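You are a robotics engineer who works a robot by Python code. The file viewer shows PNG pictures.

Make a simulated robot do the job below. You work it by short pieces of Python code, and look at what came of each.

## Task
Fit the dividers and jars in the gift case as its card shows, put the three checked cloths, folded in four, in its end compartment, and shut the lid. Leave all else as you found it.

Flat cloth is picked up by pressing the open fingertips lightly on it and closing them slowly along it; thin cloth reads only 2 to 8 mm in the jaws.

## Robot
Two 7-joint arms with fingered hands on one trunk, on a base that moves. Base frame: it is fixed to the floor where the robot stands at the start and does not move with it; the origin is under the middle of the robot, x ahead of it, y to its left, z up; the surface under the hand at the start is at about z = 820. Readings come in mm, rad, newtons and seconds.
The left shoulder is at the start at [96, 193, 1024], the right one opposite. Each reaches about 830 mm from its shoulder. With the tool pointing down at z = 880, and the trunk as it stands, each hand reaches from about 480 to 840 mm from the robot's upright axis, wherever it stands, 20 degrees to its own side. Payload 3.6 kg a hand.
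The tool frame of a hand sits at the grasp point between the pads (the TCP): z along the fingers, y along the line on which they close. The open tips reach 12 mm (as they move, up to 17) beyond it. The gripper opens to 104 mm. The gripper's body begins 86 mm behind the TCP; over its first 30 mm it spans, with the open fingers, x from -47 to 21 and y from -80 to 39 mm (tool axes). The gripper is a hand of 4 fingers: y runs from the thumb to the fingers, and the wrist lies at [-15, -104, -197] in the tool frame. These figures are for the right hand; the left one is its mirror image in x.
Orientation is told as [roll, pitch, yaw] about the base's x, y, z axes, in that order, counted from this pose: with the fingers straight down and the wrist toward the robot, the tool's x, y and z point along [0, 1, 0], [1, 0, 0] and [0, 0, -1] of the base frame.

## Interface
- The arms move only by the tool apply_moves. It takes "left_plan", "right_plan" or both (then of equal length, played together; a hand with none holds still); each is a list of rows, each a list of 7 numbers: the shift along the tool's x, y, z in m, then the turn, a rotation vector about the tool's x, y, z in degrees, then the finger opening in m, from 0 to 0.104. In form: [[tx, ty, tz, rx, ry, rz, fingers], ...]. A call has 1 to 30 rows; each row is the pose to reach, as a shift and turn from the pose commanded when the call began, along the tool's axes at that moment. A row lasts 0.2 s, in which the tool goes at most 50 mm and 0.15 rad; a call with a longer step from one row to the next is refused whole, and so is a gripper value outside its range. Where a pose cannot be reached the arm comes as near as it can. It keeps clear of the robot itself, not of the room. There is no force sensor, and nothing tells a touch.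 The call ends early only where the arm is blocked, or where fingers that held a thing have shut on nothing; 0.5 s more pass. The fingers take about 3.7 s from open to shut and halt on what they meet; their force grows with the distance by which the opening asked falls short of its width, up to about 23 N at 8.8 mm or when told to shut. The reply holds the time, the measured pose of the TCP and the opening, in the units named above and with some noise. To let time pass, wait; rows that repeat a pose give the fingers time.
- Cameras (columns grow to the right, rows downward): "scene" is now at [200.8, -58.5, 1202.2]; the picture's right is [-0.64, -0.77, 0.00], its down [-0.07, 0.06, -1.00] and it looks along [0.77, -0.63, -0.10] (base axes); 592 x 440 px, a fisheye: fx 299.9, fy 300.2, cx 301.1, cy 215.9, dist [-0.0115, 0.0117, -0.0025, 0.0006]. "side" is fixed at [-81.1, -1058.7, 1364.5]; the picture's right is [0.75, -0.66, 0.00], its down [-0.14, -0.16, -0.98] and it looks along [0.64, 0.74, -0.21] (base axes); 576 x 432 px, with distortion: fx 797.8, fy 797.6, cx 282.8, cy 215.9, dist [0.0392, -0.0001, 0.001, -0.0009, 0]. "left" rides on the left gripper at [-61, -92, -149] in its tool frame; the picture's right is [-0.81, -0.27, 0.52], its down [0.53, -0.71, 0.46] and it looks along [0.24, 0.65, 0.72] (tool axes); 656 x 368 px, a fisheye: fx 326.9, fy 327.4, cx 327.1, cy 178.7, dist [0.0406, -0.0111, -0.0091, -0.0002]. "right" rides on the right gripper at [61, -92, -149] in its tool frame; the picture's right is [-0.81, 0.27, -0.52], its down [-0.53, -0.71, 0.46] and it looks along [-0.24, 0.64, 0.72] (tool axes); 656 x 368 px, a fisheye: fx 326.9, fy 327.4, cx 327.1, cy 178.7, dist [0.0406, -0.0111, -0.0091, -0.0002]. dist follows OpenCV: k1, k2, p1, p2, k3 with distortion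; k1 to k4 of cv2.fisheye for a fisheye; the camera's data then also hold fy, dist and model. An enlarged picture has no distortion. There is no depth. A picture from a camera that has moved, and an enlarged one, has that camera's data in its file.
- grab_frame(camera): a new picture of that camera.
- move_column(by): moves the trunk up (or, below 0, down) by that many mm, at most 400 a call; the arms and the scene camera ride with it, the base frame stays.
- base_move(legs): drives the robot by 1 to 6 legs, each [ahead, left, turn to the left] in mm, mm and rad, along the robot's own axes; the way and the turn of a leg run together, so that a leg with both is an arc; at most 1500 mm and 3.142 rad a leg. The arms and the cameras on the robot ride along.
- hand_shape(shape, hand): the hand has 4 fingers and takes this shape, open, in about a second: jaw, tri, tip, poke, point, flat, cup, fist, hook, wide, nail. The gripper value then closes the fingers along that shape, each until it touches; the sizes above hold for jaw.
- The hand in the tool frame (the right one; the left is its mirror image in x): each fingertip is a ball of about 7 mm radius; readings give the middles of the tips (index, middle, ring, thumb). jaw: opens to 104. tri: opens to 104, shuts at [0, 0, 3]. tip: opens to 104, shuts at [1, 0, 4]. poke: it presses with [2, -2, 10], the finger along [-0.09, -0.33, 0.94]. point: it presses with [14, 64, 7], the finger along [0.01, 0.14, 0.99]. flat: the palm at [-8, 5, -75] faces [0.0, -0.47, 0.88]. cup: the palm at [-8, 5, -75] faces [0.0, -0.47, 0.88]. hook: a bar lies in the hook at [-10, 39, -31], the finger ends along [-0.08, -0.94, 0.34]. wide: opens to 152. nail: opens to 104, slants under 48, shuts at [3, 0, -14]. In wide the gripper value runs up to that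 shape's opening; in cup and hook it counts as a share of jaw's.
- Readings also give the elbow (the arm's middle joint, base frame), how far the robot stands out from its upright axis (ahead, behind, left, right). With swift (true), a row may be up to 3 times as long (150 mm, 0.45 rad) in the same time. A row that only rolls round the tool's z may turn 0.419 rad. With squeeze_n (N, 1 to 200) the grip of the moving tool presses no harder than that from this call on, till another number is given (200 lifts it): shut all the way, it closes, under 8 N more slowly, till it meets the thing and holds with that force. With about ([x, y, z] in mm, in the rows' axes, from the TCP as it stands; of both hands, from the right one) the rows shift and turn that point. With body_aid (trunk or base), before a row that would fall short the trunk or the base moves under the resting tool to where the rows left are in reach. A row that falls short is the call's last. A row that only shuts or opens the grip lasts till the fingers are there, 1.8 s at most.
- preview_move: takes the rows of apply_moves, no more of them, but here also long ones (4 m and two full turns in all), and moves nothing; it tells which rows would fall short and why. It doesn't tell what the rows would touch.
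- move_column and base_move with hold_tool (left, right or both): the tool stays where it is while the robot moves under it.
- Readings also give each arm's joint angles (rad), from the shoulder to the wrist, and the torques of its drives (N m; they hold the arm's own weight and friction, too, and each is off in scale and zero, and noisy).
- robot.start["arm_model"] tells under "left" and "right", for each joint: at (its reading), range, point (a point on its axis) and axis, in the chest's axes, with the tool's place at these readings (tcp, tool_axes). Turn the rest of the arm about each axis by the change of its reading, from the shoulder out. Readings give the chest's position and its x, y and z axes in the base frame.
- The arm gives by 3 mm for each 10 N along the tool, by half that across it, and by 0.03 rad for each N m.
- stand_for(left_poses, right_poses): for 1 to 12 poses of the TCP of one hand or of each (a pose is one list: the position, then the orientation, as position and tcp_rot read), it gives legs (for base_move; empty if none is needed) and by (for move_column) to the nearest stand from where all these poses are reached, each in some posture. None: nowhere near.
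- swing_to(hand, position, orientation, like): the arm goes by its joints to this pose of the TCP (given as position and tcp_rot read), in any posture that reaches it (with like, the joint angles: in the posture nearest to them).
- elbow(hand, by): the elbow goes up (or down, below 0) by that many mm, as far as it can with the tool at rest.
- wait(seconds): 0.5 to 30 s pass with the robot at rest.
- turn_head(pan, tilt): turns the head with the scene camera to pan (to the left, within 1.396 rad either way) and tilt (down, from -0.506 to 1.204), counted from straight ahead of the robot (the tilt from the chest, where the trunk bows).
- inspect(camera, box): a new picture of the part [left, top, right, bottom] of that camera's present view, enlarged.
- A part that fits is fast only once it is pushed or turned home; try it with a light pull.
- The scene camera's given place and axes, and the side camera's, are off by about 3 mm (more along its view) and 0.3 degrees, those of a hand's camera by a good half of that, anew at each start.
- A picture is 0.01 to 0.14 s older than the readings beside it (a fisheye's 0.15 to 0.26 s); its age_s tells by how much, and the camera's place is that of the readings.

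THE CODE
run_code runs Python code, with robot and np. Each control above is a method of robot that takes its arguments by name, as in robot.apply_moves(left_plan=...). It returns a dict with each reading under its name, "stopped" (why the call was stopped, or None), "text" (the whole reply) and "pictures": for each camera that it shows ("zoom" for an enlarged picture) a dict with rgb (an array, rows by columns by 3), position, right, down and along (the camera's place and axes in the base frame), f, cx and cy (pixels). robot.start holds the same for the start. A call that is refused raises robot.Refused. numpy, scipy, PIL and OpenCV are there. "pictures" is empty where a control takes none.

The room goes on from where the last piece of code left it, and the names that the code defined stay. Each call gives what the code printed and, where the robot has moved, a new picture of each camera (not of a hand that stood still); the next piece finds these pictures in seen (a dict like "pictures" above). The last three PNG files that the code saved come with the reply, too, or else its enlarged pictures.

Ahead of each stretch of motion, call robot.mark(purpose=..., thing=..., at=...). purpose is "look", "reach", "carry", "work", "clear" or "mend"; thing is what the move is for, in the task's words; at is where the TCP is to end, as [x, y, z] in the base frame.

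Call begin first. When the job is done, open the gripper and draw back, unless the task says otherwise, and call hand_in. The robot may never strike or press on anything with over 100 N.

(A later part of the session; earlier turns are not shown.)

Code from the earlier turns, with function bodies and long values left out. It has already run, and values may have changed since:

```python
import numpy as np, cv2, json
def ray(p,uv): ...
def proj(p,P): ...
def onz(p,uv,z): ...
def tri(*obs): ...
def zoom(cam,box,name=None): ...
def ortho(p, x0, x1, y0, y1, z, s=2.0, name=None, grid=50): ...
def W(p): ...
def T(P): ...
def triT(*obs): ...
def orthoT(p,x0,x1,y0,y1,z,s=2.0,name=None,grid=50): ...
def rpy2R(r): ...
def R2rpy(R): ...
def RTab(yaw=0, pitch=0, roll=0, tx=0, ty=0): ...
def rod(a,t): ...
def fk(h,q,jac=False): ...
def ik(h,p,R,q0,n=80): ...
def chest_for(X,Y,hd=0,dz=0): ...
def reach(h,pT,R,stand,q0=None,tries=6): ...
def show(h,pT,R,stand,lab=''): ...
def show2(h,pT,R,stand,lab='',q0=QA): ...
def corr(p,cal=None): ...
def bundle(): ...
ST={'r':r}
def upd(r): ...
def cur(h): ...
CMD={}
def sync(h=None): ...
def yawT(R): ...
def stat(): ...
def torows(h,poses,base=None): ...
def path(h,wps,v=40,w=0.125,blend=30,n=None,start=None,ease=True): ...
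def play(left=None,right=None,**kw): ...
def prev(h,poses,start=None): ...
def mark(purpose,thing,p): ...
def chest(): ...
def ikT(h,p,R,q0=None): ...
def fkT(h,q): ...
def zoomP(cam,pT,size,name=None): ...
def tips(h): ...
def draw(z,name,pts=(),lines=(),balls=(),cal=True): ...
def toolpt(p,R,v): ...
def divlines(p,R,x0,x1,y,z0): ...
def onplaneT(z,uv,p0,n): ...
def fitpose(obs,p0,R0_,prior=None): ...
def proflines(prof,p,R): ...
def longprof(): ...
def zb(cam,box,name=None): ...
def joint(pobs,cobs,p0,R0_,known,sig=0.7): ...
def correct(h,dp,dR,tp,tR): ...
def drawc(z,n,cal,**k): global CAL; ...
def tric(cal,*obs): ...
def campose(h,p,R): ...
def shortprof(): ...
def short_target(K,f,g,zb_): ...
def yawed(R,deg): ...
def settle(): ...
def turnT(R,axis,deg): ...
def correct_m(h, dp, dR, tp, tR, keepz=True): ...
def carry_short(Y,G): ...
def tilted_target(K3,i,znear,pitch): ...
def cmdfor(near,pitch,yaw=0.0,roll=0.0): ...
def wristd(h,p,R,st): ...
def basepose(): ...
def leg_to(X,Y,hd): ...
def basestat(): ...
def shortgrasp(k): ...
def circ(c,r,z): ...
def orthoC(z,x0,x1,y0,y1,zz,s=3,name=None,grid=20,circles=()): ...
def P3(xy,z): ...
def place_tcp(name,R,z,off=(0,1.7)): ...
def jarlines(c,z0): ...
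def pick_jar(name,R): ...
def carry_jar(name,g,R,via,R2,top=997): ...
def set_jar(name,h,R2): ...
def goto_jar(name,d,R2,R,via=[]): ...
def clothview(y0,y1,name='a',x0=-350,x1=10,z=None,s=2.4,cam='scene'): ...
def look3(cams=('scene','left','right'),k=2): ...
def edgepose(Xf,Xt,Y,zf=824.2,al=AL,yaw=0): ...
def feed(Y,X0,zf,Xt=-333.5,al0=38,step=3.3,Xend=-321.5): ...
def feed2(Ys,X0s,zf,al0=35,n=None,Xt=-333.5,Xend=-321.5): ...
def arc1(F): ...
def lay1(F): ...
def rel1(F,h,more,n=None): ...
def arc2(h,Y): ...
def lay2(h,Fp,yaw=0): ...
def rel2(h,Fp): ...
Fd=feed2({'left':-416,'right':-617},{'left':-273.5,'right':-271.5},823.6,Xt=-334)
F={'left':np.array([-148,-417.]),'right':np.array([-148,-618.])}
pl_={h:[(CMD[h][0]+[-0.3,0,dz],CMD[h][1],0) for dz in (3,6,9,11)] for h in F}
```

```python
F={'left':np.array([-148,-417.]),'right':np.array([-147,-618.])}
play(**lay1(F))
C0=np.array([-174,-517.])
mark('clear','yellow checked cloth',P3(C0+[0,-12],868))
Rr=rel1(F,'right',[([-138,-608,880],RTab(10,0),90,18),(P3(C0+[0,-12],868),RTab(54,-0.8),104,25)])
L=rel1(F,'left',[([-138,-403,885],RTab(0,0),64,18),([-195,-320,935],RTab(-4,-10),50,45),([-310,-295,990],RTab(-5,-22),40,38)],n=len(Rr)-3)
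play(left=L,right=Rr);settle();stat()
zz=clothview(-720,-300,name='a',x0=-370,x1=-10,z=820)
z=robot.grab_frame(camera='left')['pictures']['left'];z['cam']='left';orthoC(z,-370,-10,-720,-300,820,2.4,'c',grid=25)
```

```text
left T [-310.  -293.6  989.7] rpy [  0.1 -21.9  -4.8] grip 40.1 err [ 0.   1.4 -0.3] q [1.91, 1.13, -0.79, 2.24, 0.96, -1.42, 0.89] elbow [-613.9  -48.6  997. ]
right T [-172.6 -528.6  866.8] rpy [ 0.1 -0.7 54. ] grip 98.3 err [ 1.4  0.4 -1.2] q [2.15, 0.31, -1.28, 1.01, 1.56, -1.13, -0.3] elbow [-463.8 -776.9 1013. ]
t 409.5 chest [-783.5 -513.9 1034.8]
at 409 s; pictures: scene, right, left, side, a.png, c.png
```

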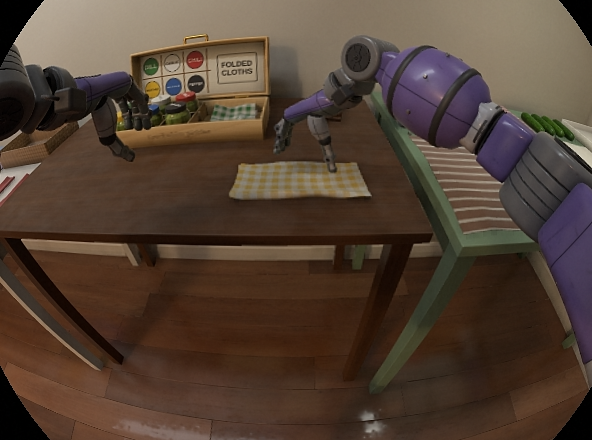

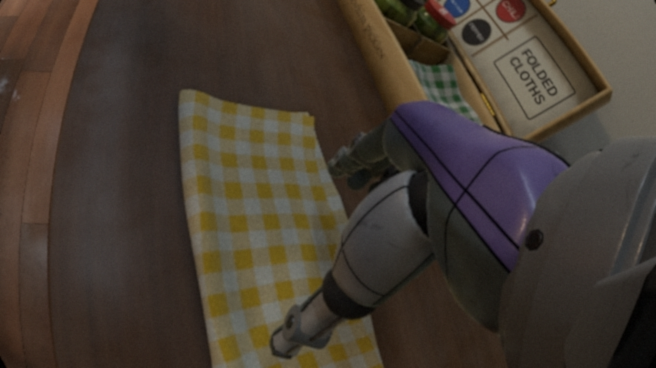

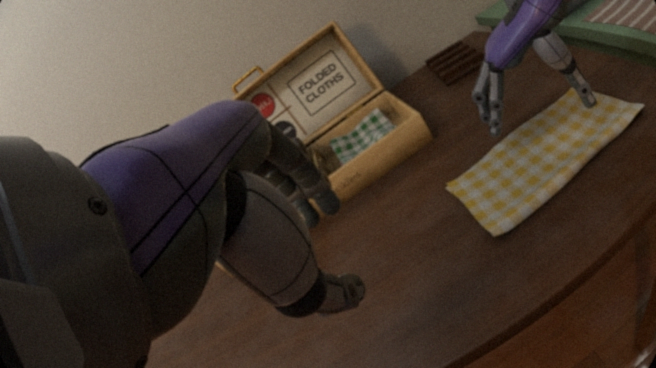

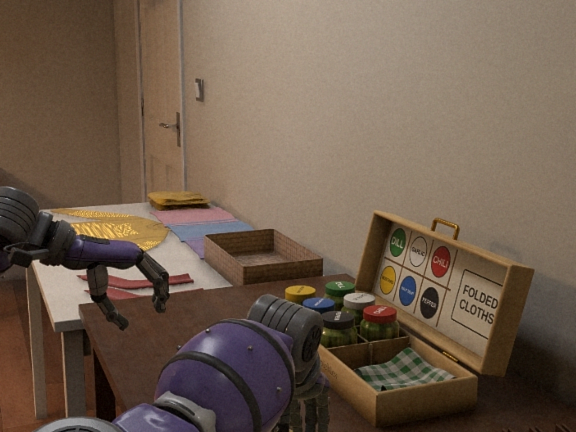

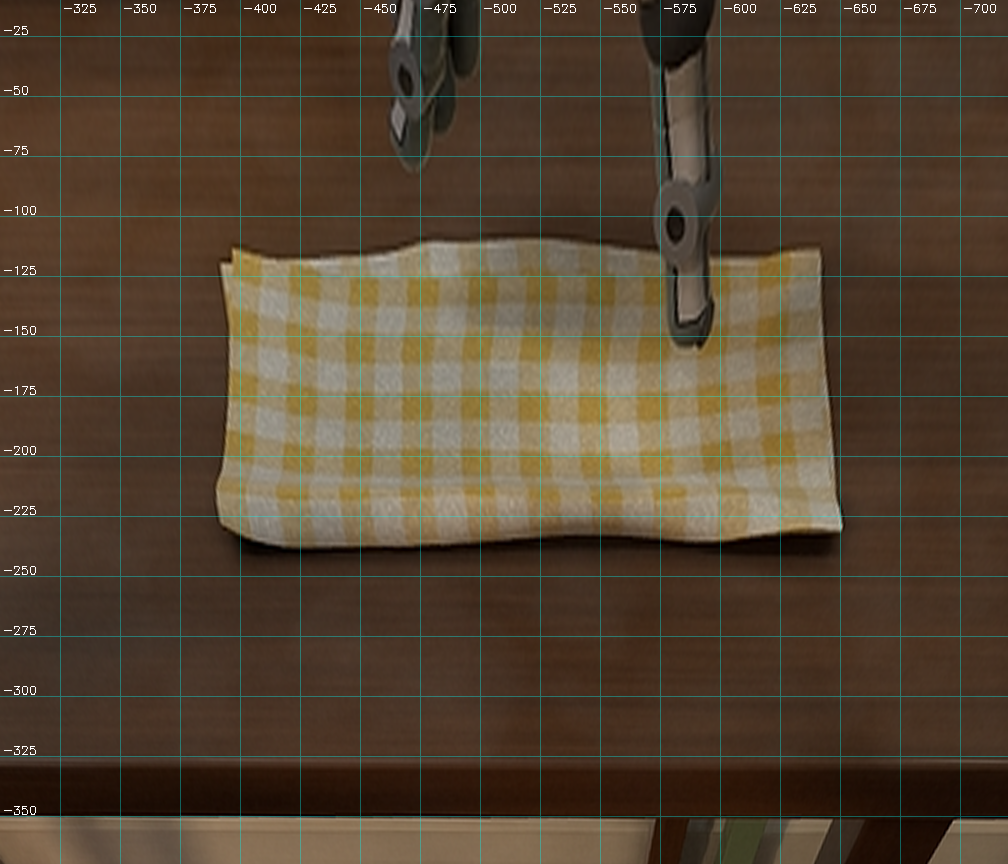

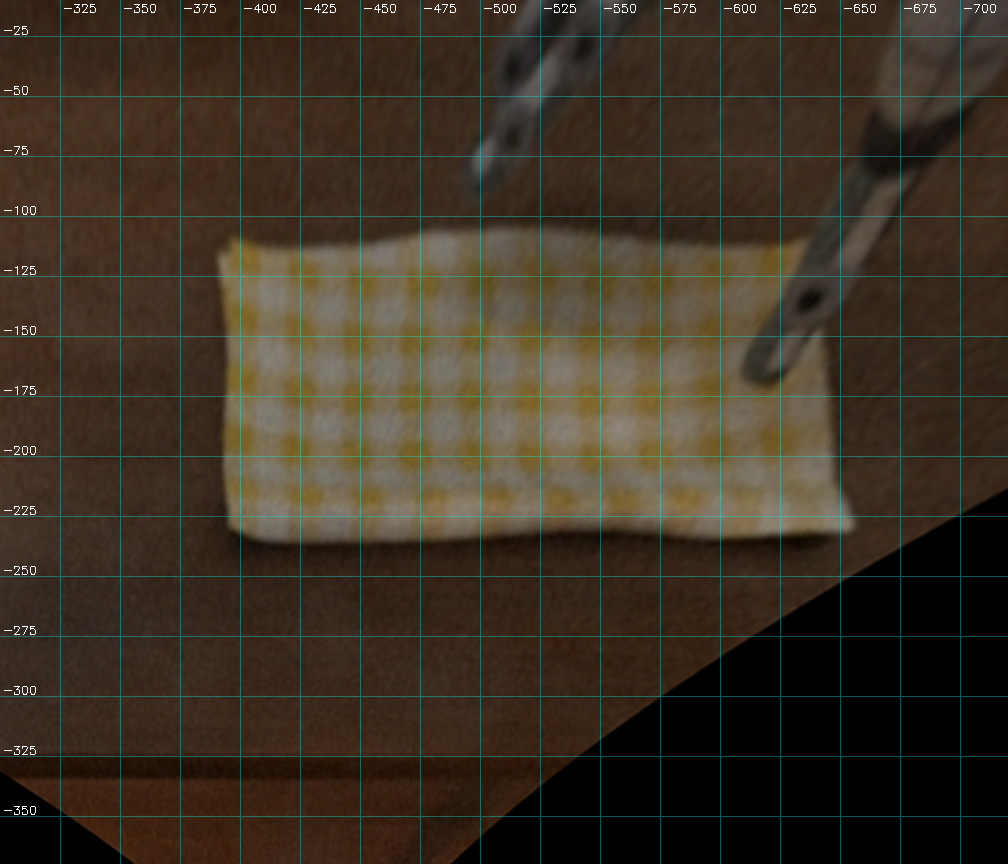

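```python
C0=np.array([-175,-519.]);C1=np.array([-193,-528.]);zc=829.8
mark('reach','yellow checked cloth',P3(C0,zc))
play(right=path('right',[(P3(C0,848),RTab(60,-0.8),104,15),(P3(C0,836),RTab(60,-0.8),104,8),(P3(C0,zc),RTab(60,-0.8),104,5)],w=0.13))
mark('work','yellow checked cloth',P3(C1,zc))
play(right=path('right',[(P3(C1,zc),RTab(-32,-0.8),104)],w=0.115));stat()
zz=clothview(-720,-300,name='a',x0=-370,x1=-10,z=820)
z=robot.grab_frame(camera='left')['pictures']['left'];z['cam']='left';orthoC(z,-370,-10,-720,-300,820,2.4,'c',grid=25)
```

```text
left T [-310.3 -293.6  989.8] rpy [  0.1 -21.9  -4.8] grip 40.1 err [-0.3  1.4 -0.2] q [1.9, 1.13, -0.79, 2.25, 0.95, -1.42, 0.89] elbow [-613.9  -48.6  997. ]
right T [-191.1 -527.3  831.2] rpy [  0.1  -1.3 -31.8] grip 103.1 err [1.9 0.7 1.4] q [2.17, 0.13, -1.5, 1.21, 0.84, -1.64, 1.58] elbow [-456.1 -720.2 1014. ]
t 414.2 chest [-783.9 -513.9 1035.3]
at 414 s; pictures: scene, right, side, a.png, c.png
```

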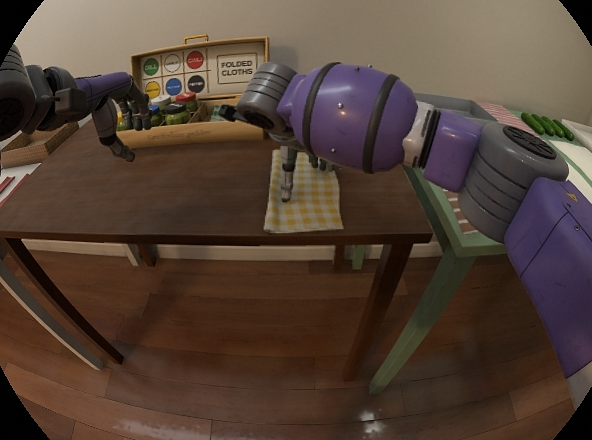

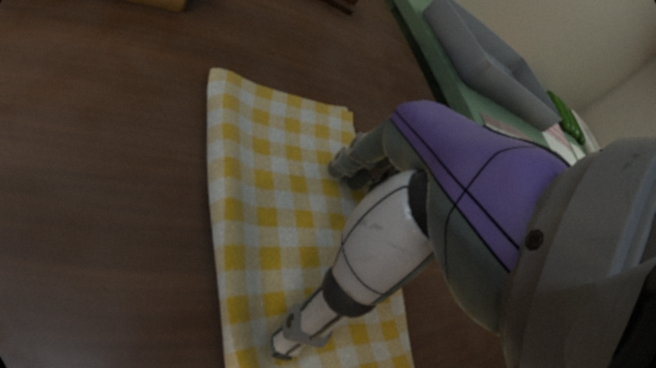

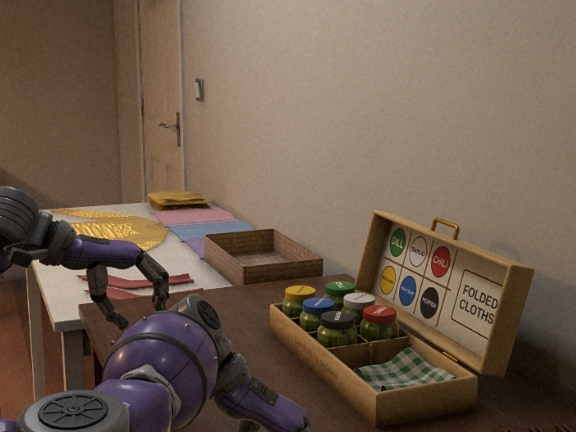

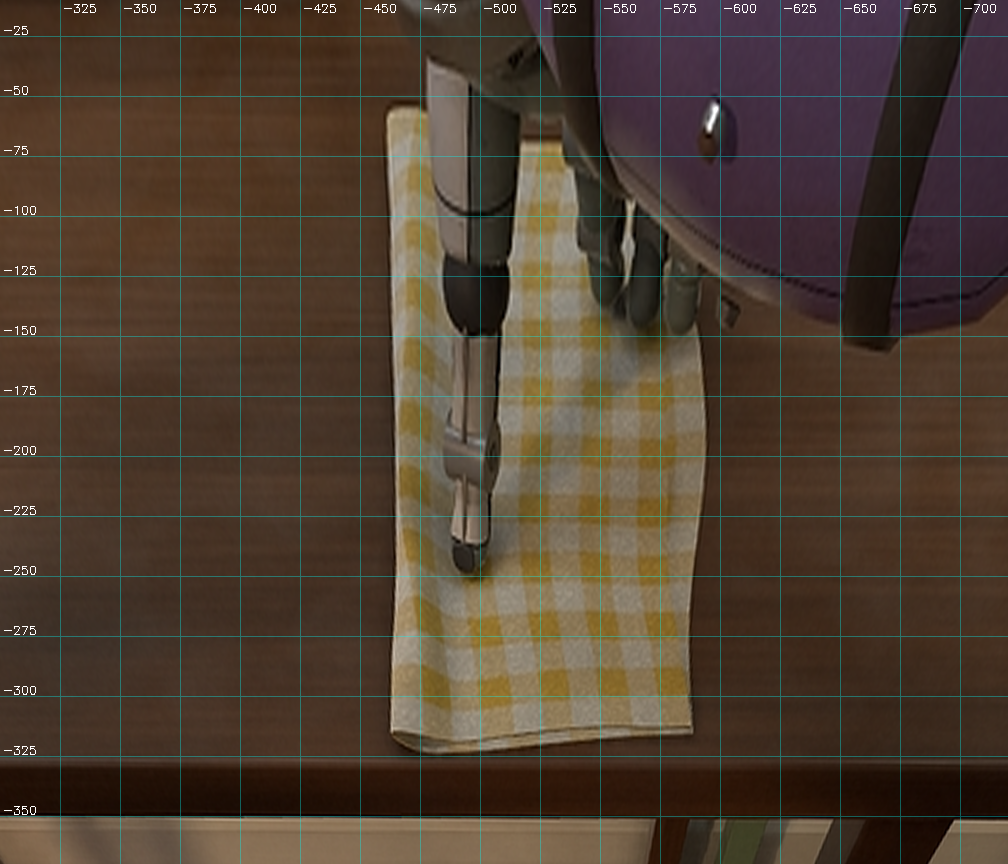

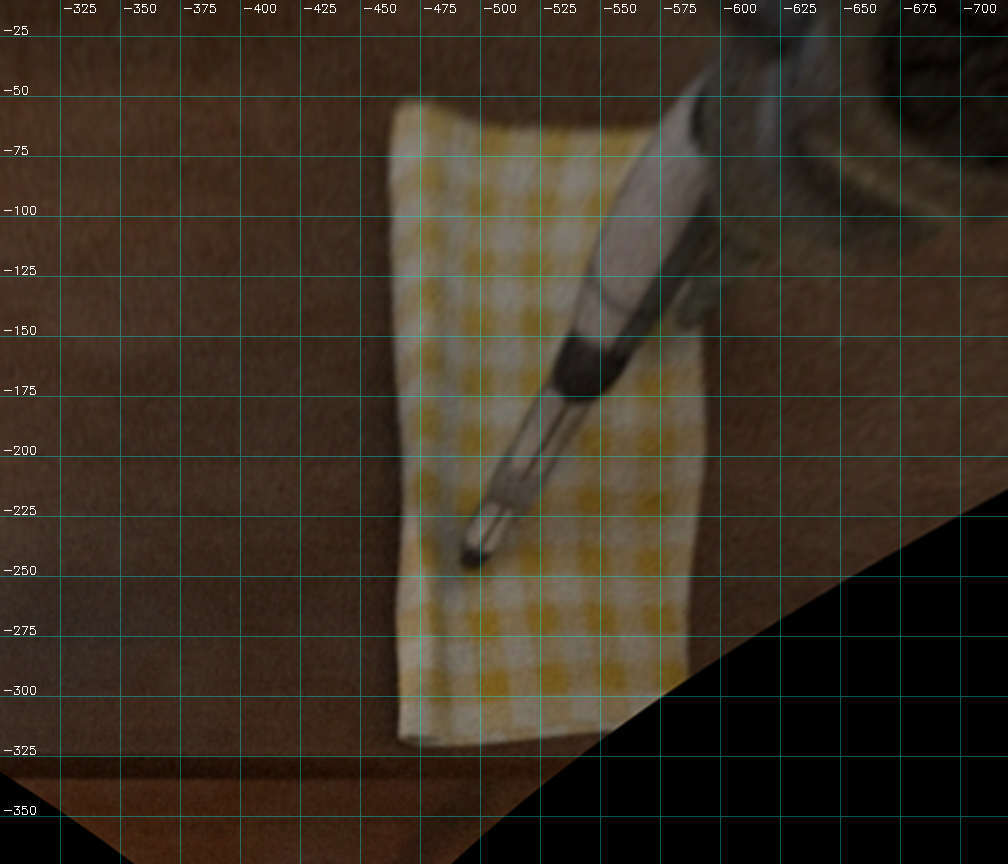

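```python
Yc=-524
Fd=feed(Yc,-289,825.2,Xt=-334,Xend=-322)
p,R,g=Fd[0]
mark('reach','yellow checked cloth',p)
a=path('right',[(P3(C1,846),RTab(-30,-2),104,9),([-255,Yc,872],RTab(-12,-20),g,30),([p[0]-3,Yc,858],R,g,25),(p+[-1,0,12],R,g,16),(p+[0,0,4],R,g,8)],w=0.13)
play(right=a);stat();print(np.round(tips('right'),1).tolist())
mark('work','yellow checked cloth',Fd[-1][0])
play(right=Fd);stat();t=np.array(tips('right'));print(np.round(t,1).tolist(),np.linalg.norm(t[:2]-t[3],axis=1).round(1))
zoomP('left',[-320,Yc,822],110,'a');zoomP('right',[-320,Yc+10,822],160,'c');zz=clothview(-720,-300,name='b',x0=-370,x1=-10,z=820)
```

```text
left T [-310.  -293.7  989.8] rpy [  0.1 -21.9  -4.8] grip 40.1 err [ 0.   1.3 -0.2] q [1.91, 1.13, -0.78, 2.24, 0.96, -1.42, 0.89] elbow [-613.9  -48.6  996. ]
right T [-312.6 -522.8  816.1] rpy [ -0.1 -38.2  -0. ] grip 45.1 err [ 1.5  1.2 -0.7] q [2.14, 0.42, -1.92, 2.2, 0.03, -1.74, 1.89] elbow [-475.  -811.6  989. ]
t 417.3 chest [-783.2 -513.9 1033.6]
[[-287.1, -516.9, 830.8], [-286.5, -533.5, 831.1], [-289.0, -549.0, 834.6], [-334.7, -522.9, 794.5]]
left T [-310.2 -293.6  989.6] rpy [  0.1 -21.9  -4.8] grip 40.1 err [-0.2  1.4 -0.4] q [1.9, 1.14, -0.79, 2.25, 0.95, -1.42, 0.89] elbow [-614.9  -49.   998. ]
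right T [-328.5 -523.3  825.9] rpy [  0.  -42.1  -0.2] grip 0.4 err [1.5 0.7 1.3] q [2.12, 0.41, -1.95, 2.26, -0.06, -1.83, 1.9] elbow [-474.4 -807.2  986. ]
t 420.5 chest [-783.7 -513.9 1035.5]
[[-319.1, -517.2, 827.2], [-318.6, -534.0, 828.2], [-324.2, -551.5, 827.9], [-334.0, -523.8, 817.5]] [18.9 21.4]
at 421 s; pictures: scene, right, side, a.png, c.png, b.png
```

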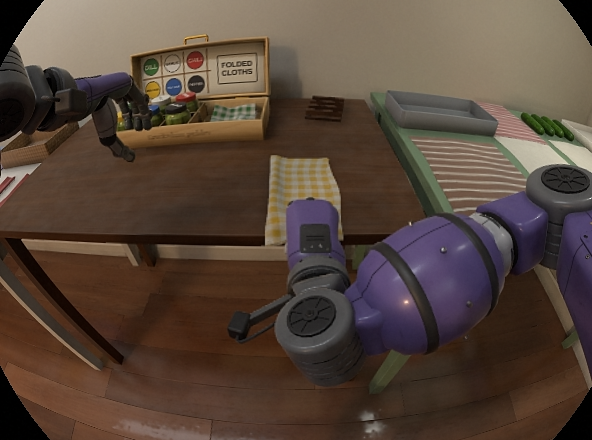

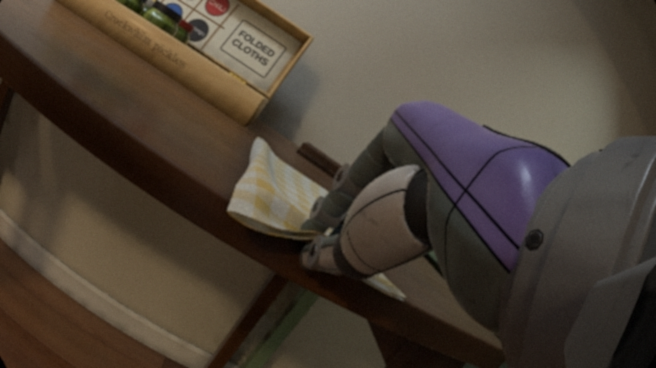

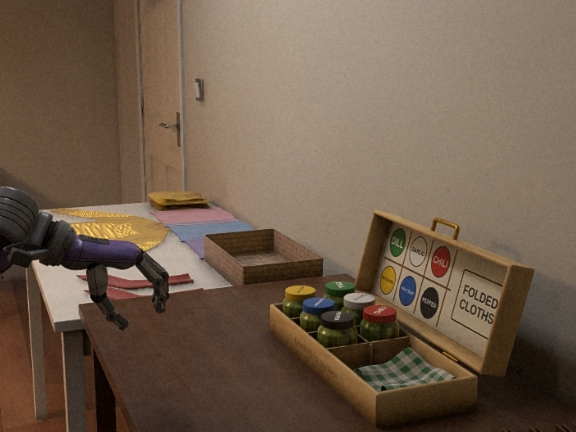

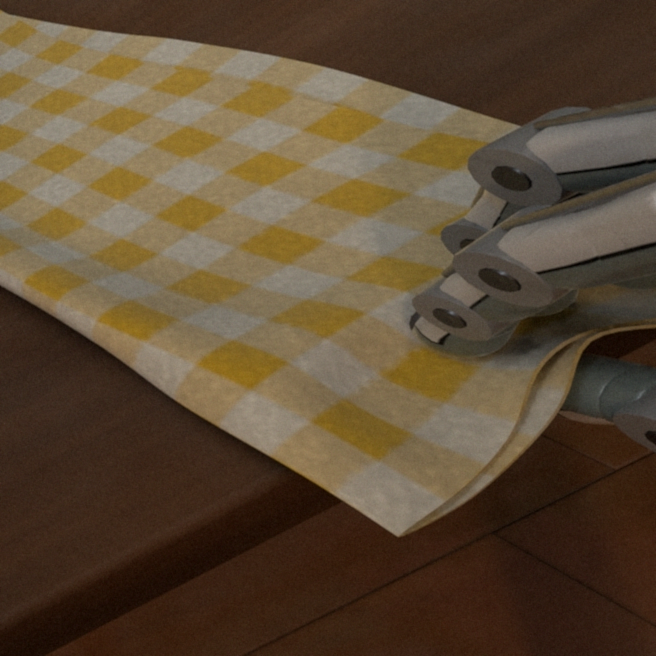

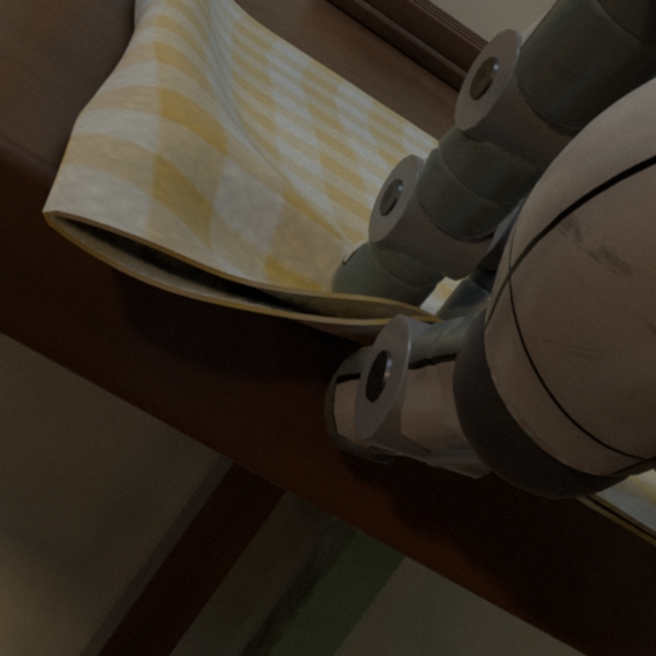

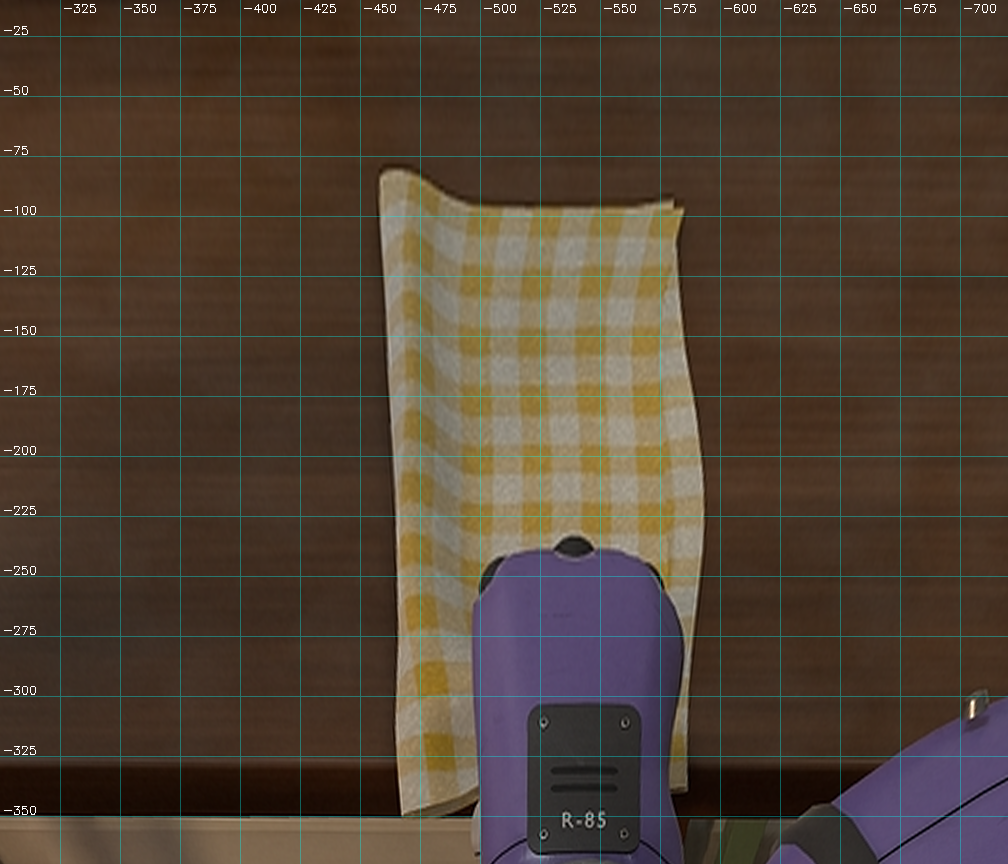

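```python
mark('work','yellow checked cloth',[-185,Yc,843])
p,R,_=CMD['right']
play(right=[(p+[dx,0,dz],R,0) for dx,dz in((-2.5,0.5),(-4.5,2),(-5.5,5),(-6,9))])
t=np.array(tips('right'));d=np.linalg.norm(t[:2]-t[3],axis=1);print(np.round(t,1).tolist(),d.round(1),ST['r']['right_gripper'] if 'right_gripper' in ST['r'] else '')
zoomP('right',[-325,Yc+10,832],160,'b')
if d.min()<16.5:
    play(right=arc2('right',Yc));stat()
    zz=clothview(-720,-300,name='a',x0=-370,x1=-10,z=820)
    z=robot.grab_frame(camera='left')['pictures']['left'];z['cam']='left';orthoC(z,-370,-10,-720,-300,820,2.4,'c',grid=25)
```

```text
[[-326.6, -516.9, 833.6], [-329.0, -534.3, 833.0], [-334.0, -551.4, 831.3], [-338.2, -523.0, 826.6]] [14.8 15.9] 
left T [-310.1 -293.7  989.5] rpy [  0.1 -21.9  -4.8] grip 40.1 err [-0.1  1.3 -0.5] q [1.91, 1.13, -0.79, 2.25, 0.96, -1.42, 0.89] elbow [-613.9  -48.6  997. ]
right T [-292.7 -523.5  924. ] rpy [-0.4 -8.  -0. ] grip 0.0 err [ 1.3  0.5 -1. ] q [2.33, 0.45, -1.44, 1.92, 0.95, -1.61, 1.4] elbow [-478. -818. 1060.]
t 424.4 chest [-783.4 -514.  1034.6]
at 425 s; pictures: scene, right, side, b.png, a.png, c.png
```

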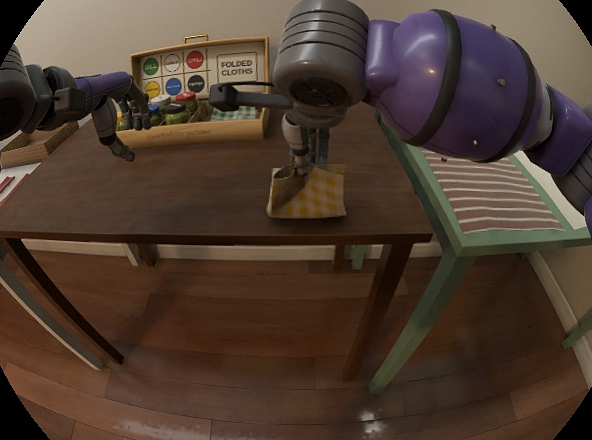

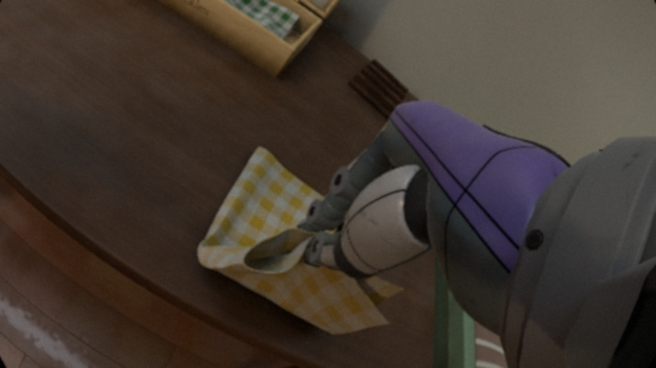

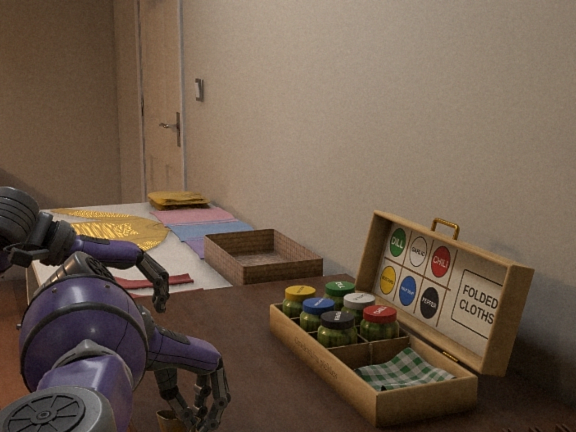

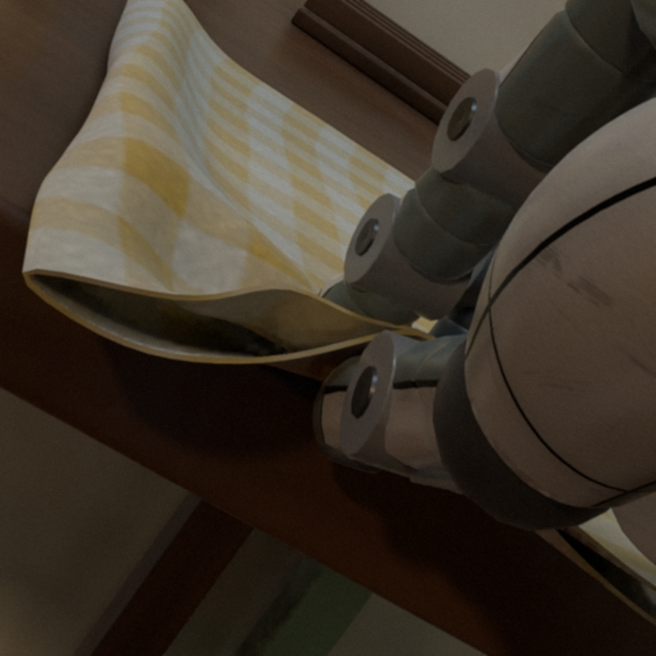

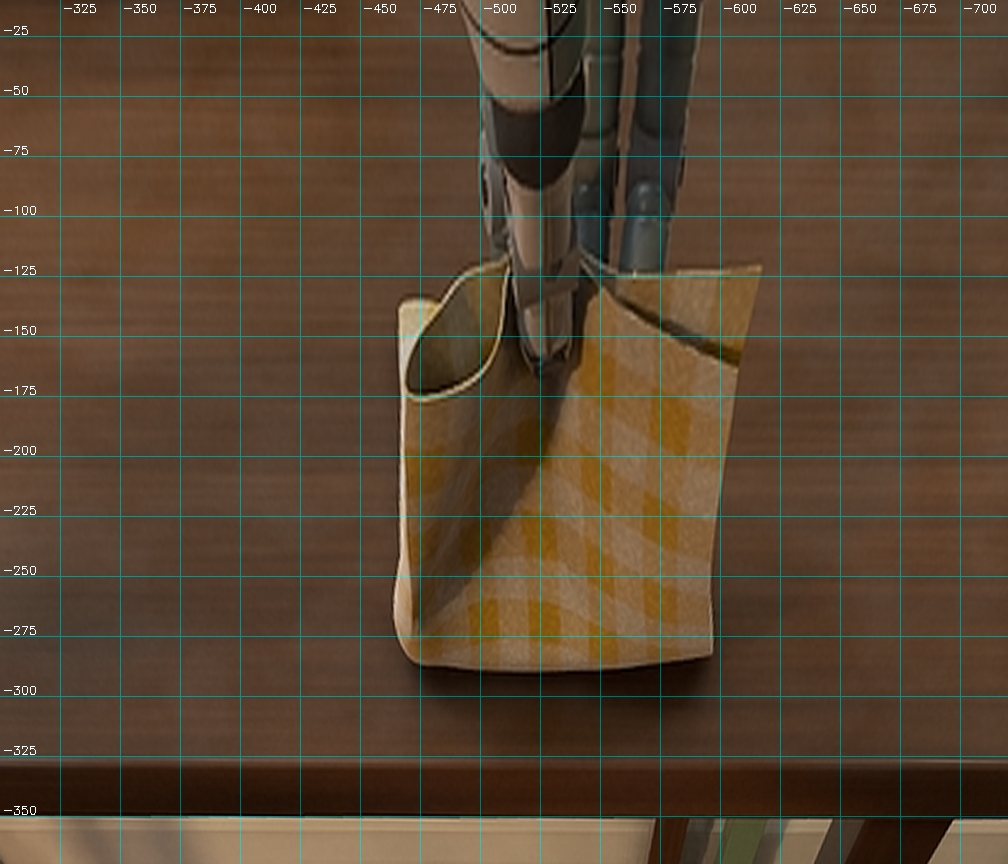

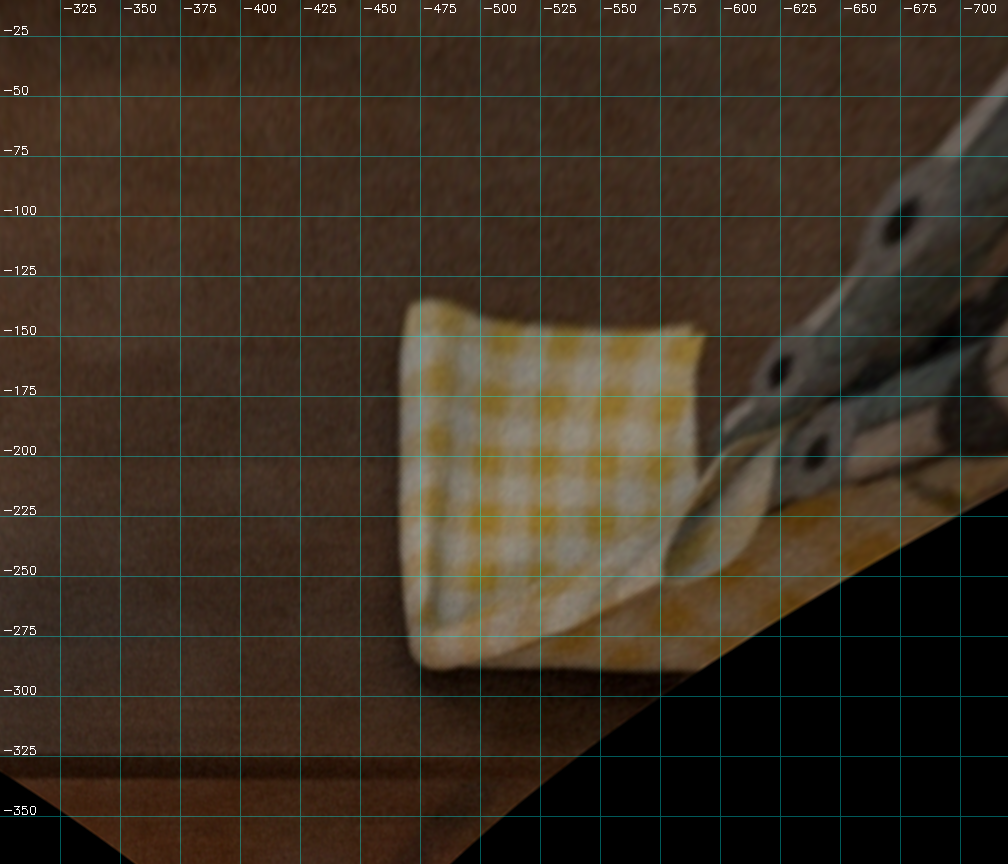

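```python
Fp=np.array([-174,-528.])
play(right=lay2('right',Fp))
z=zoomP('left',[-200,Yc,840],140,'c')
mark('clear','yellow checked cloth',P3(Fp+[-25,0],893))
play(right=rel2('right',Fp));settle();stat()
zz=clothview(-720,-300,name='a',x0=-370,x1=-10,z=822)
z=zoomP('left',[-210,Yc,830],140,'b')
```

```text
left T [-310.  -293.6  989.5] rpy [  0.1 -21.9  -4.8] grip 40.1 err [ 0.   1.4 -0.5] q [1.9, 1.13, -0.79, 2.25, 0.95, -1.42, 0.89] elbow [-614.9  -49.   997. ]
right T [-197.7 -526.8  892. ] rpy [ -0.  -12.    0.1] grip 80.2 err [ 1.3  1.2 -1. ] q [2.25, 0.39, -1.5, 1.6, 0.8, -1.36, 1.26] elbow [-469.8 -799.2 1038. ]
t 430.8 chest [-783.6 -514.  1035.2]
at 431 s; pictures: scene, right, side, c.png, a.png, b.png
```

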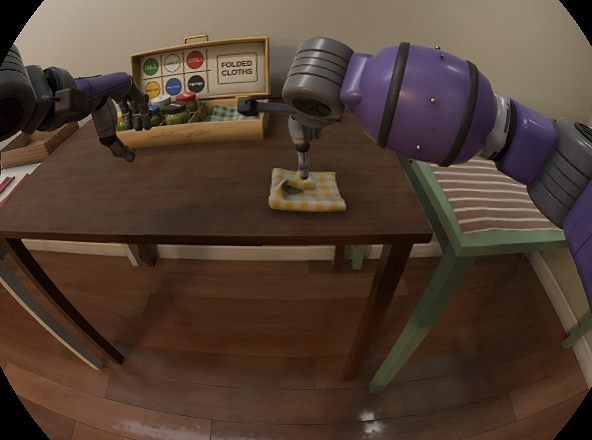

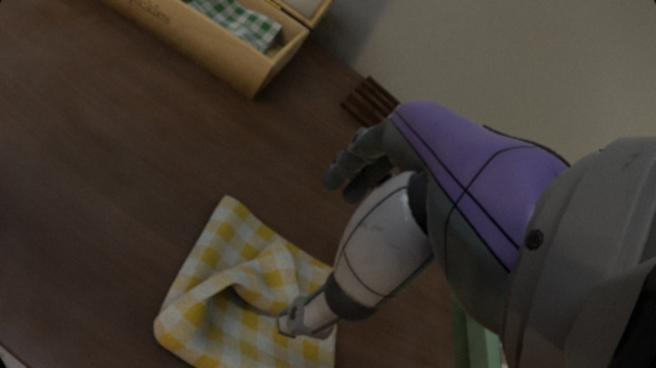

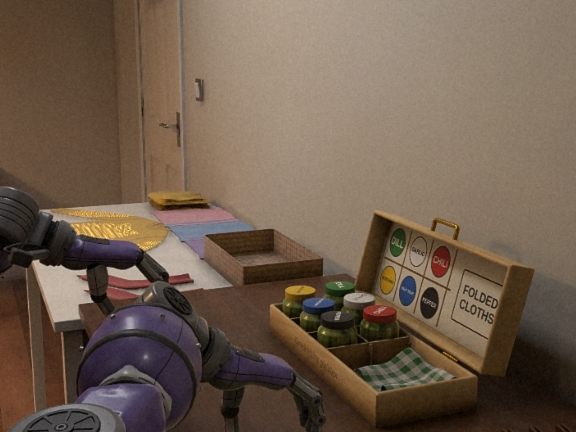

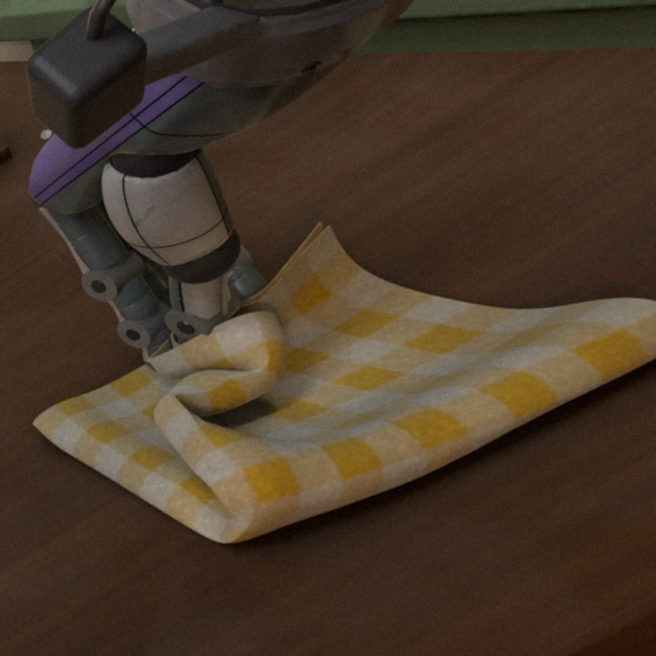

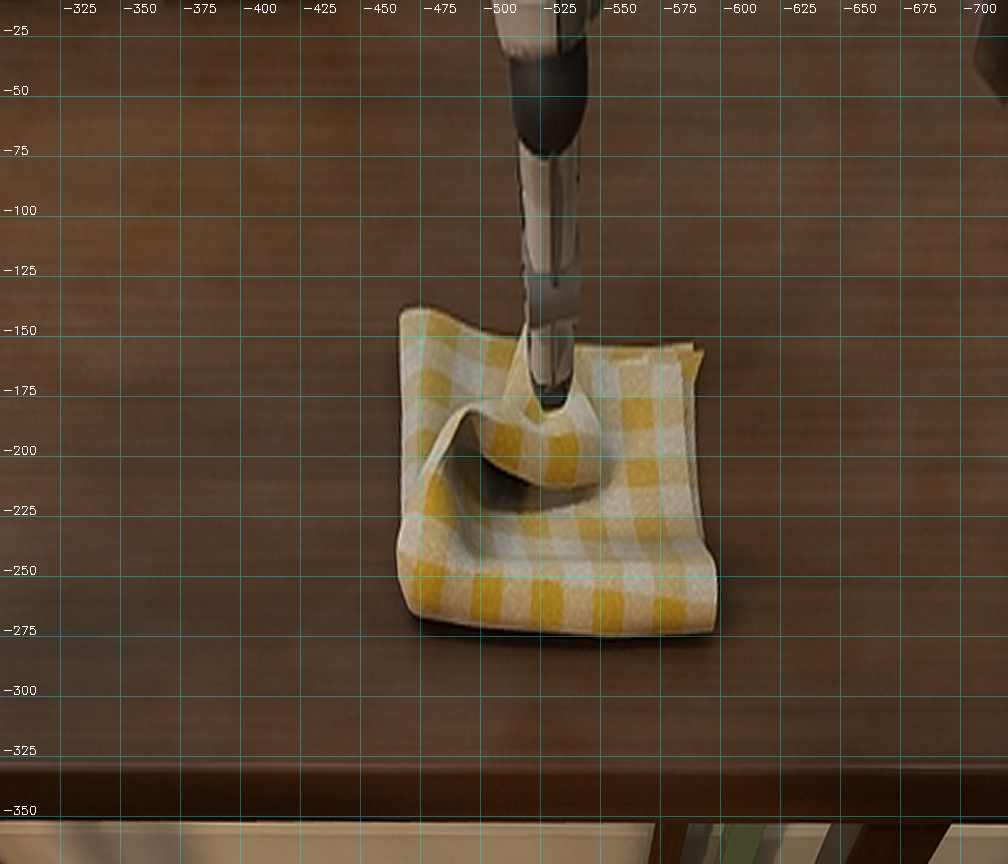

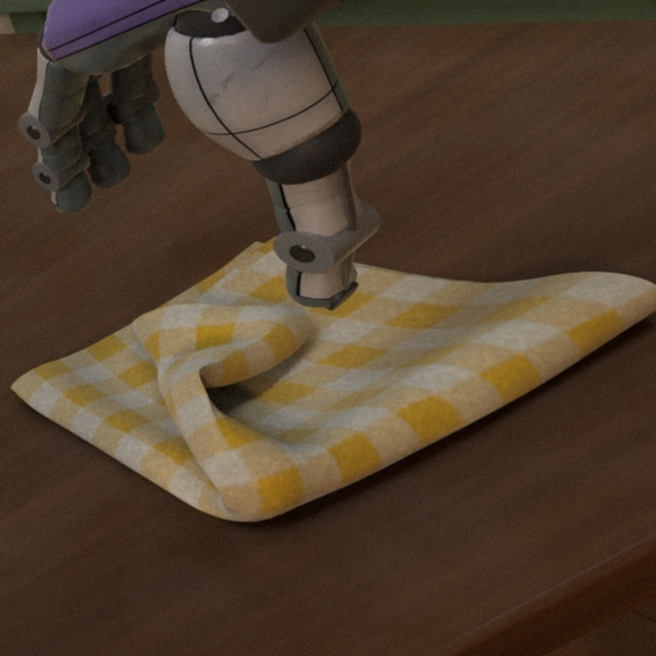

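```python
Yc=-530
Fd=feed(Yc,-244.5,827.4,al0=30,step=4.4,Xt=-334.5,Xend=-322.5)
p,R,g=Fd[0]
mark('reach','yellow checked cloth',p)
a=path('right',[([p[0]-3,Yc,880],R,g,30),(p+[-1,0,22],R,g,20),(p+[0,0,5],R,g,9)],w=0.13)
play(right=a);stat();print(np.round(tips('right'),1).tolist())
mark('work','yellow checked cloth',Fd[-1][0])
play(right=Fd);stat();t=np.array(tips('right'));print(np.round(t,1).tolist(),np.linalg.norm(t[:2]-t[3],axis=1).round(1))
zoomP('left',[-290,Yc,822],130,'a');zoomP('right',[-320,Yc+10,822],160,'c')
```

```text
left T [-310.  -293.7  989.5] rpy [  0.1 -21.9  -4.8] grip 40.1 err [ 0.   1.3 -0.5] q [1.91, 1.13, -0.78, 2.24, 0.96, -1.42, 0.89] elbow [-613.9  -48.6  997. ]
right T [-290.9 -528.9  811.1] rpy [  0.1 -29.8  -0.1] grip 90.9 err [ 0.8  1.1 -0.9] q [2.08, 0.49, -1.75, 2.12, 0.18, -1.59, 1.74] elbow [-483.5 -829.4  979. ]
t 433.1 chest [-783.3 -514.  1034.3]
[[-242.5, -522.4, 833.4], [-242.7, -540.3, 834.5], [-244.9, -556.9, 838.1], [-335.3, -529.0, 782.4]]
left T [-310.3 -293.5  989.6] rpy [  0.1 -21.9  -4.8] grip 40.1 err [-0.3  1.5 -0.4] q [1.9, 1.14, -0.79, 2.25, 0.95, -1.42, 0.89] elbow [-615.2  -48.   998. ]
right T [-329.7 -528.6  828.3] rpy [ -0.3 -42.3   0.2] grip 0.0 err [0.8 1.4 1.5] q [2.05, 0.45, -1.88, 2.27, -0.12, -1.83, 1.81] elbow [-482.4 -820.6  967. ]
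t 438.0 chest [-784.  -513.9 1035.6]
[[-321.4, -522.6, 829.2], [-320.5, -540.8, 829.3], [-327.6, -557.3, 829.7], [-332.8, -529.0, 818.0]] [17.2 20.4]
at 438 s; pictures: scene, right, side, a.png, c.png
```

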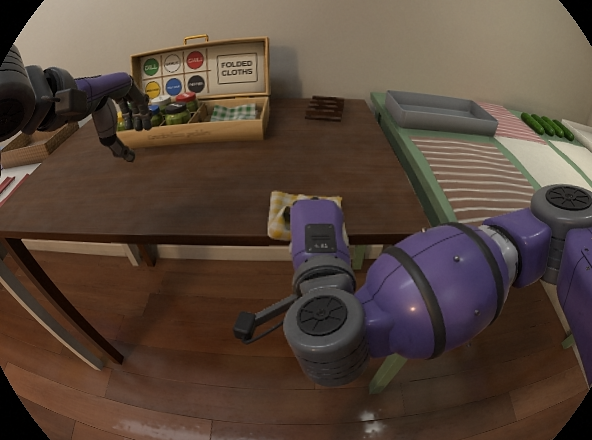

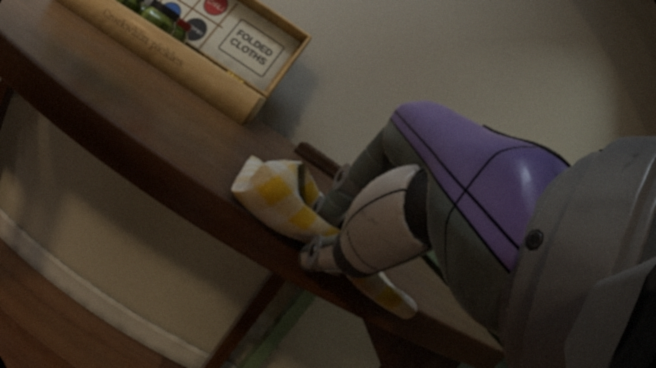

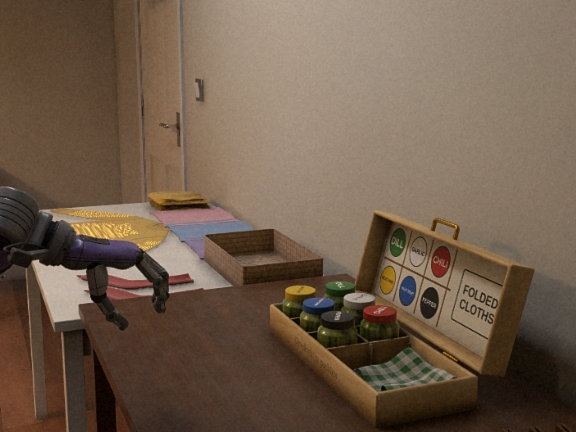

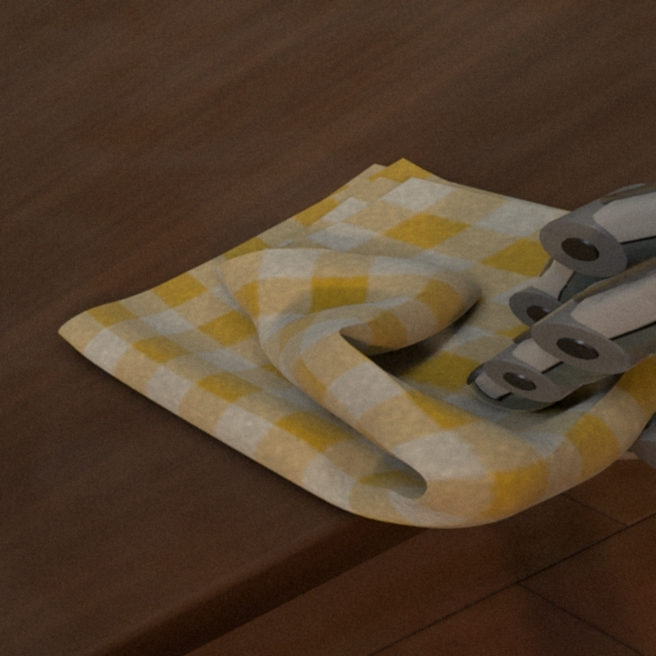

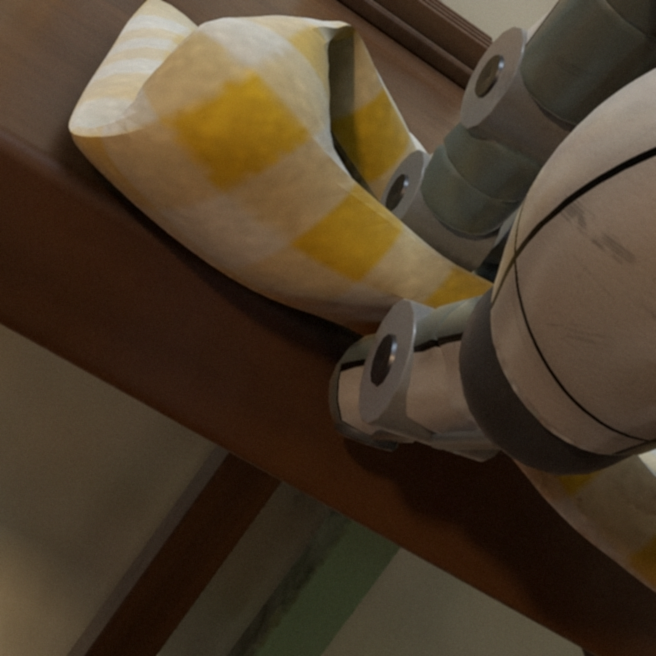

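```python
mark('carry','yellow checked cloth',[78,-318,870])
p,R,_=CMD['right']
a=[(p+[-1.5,0,2],R,0),(p+[-3,0,6],R,0)]
a+=path('right',[([-334,Yc,848],RTab(0,-39),0,13),([-326,Yc-5,925],RTab(0,-14),0,26),([-310,Yc-35,965],RTab(12,-2),0,30)],start=a[-1])
play(right=a);settle();stat()
zoomP('left',[-300,Yc-35,915],150,'a');zoomP('scene',[-300,Yc-35,915],150,'b');zoomP('right',[-300,Yc-25,915],300,'c')
```

```text
left T [-310.  -293.7  989.5] rpy [  0.1 -21.9  -4.8] grip 40.1 err [ 0.   1.3 -0.5] q [1.91, 1.13, -0.78, 2.24, 0.96, -1.42, 0.89] elbow [-613.9  -48.6  997. ]
right T [-308.8 -563.6  964.3] rpy [-0.1 -2.3 12.1] grip 0.0 err [ 1.2  1.4 -0.7] q [2.33, 0.6, -1.26, 1.92, 1.18, -1.56, 1.05] elbow [-499.8 -861.6 1063. ]
t 441.7 chest [-783.2 -514.  1034.1]
at 443 s; pictures: scene, right, side, a.png, b.png, c.png
```

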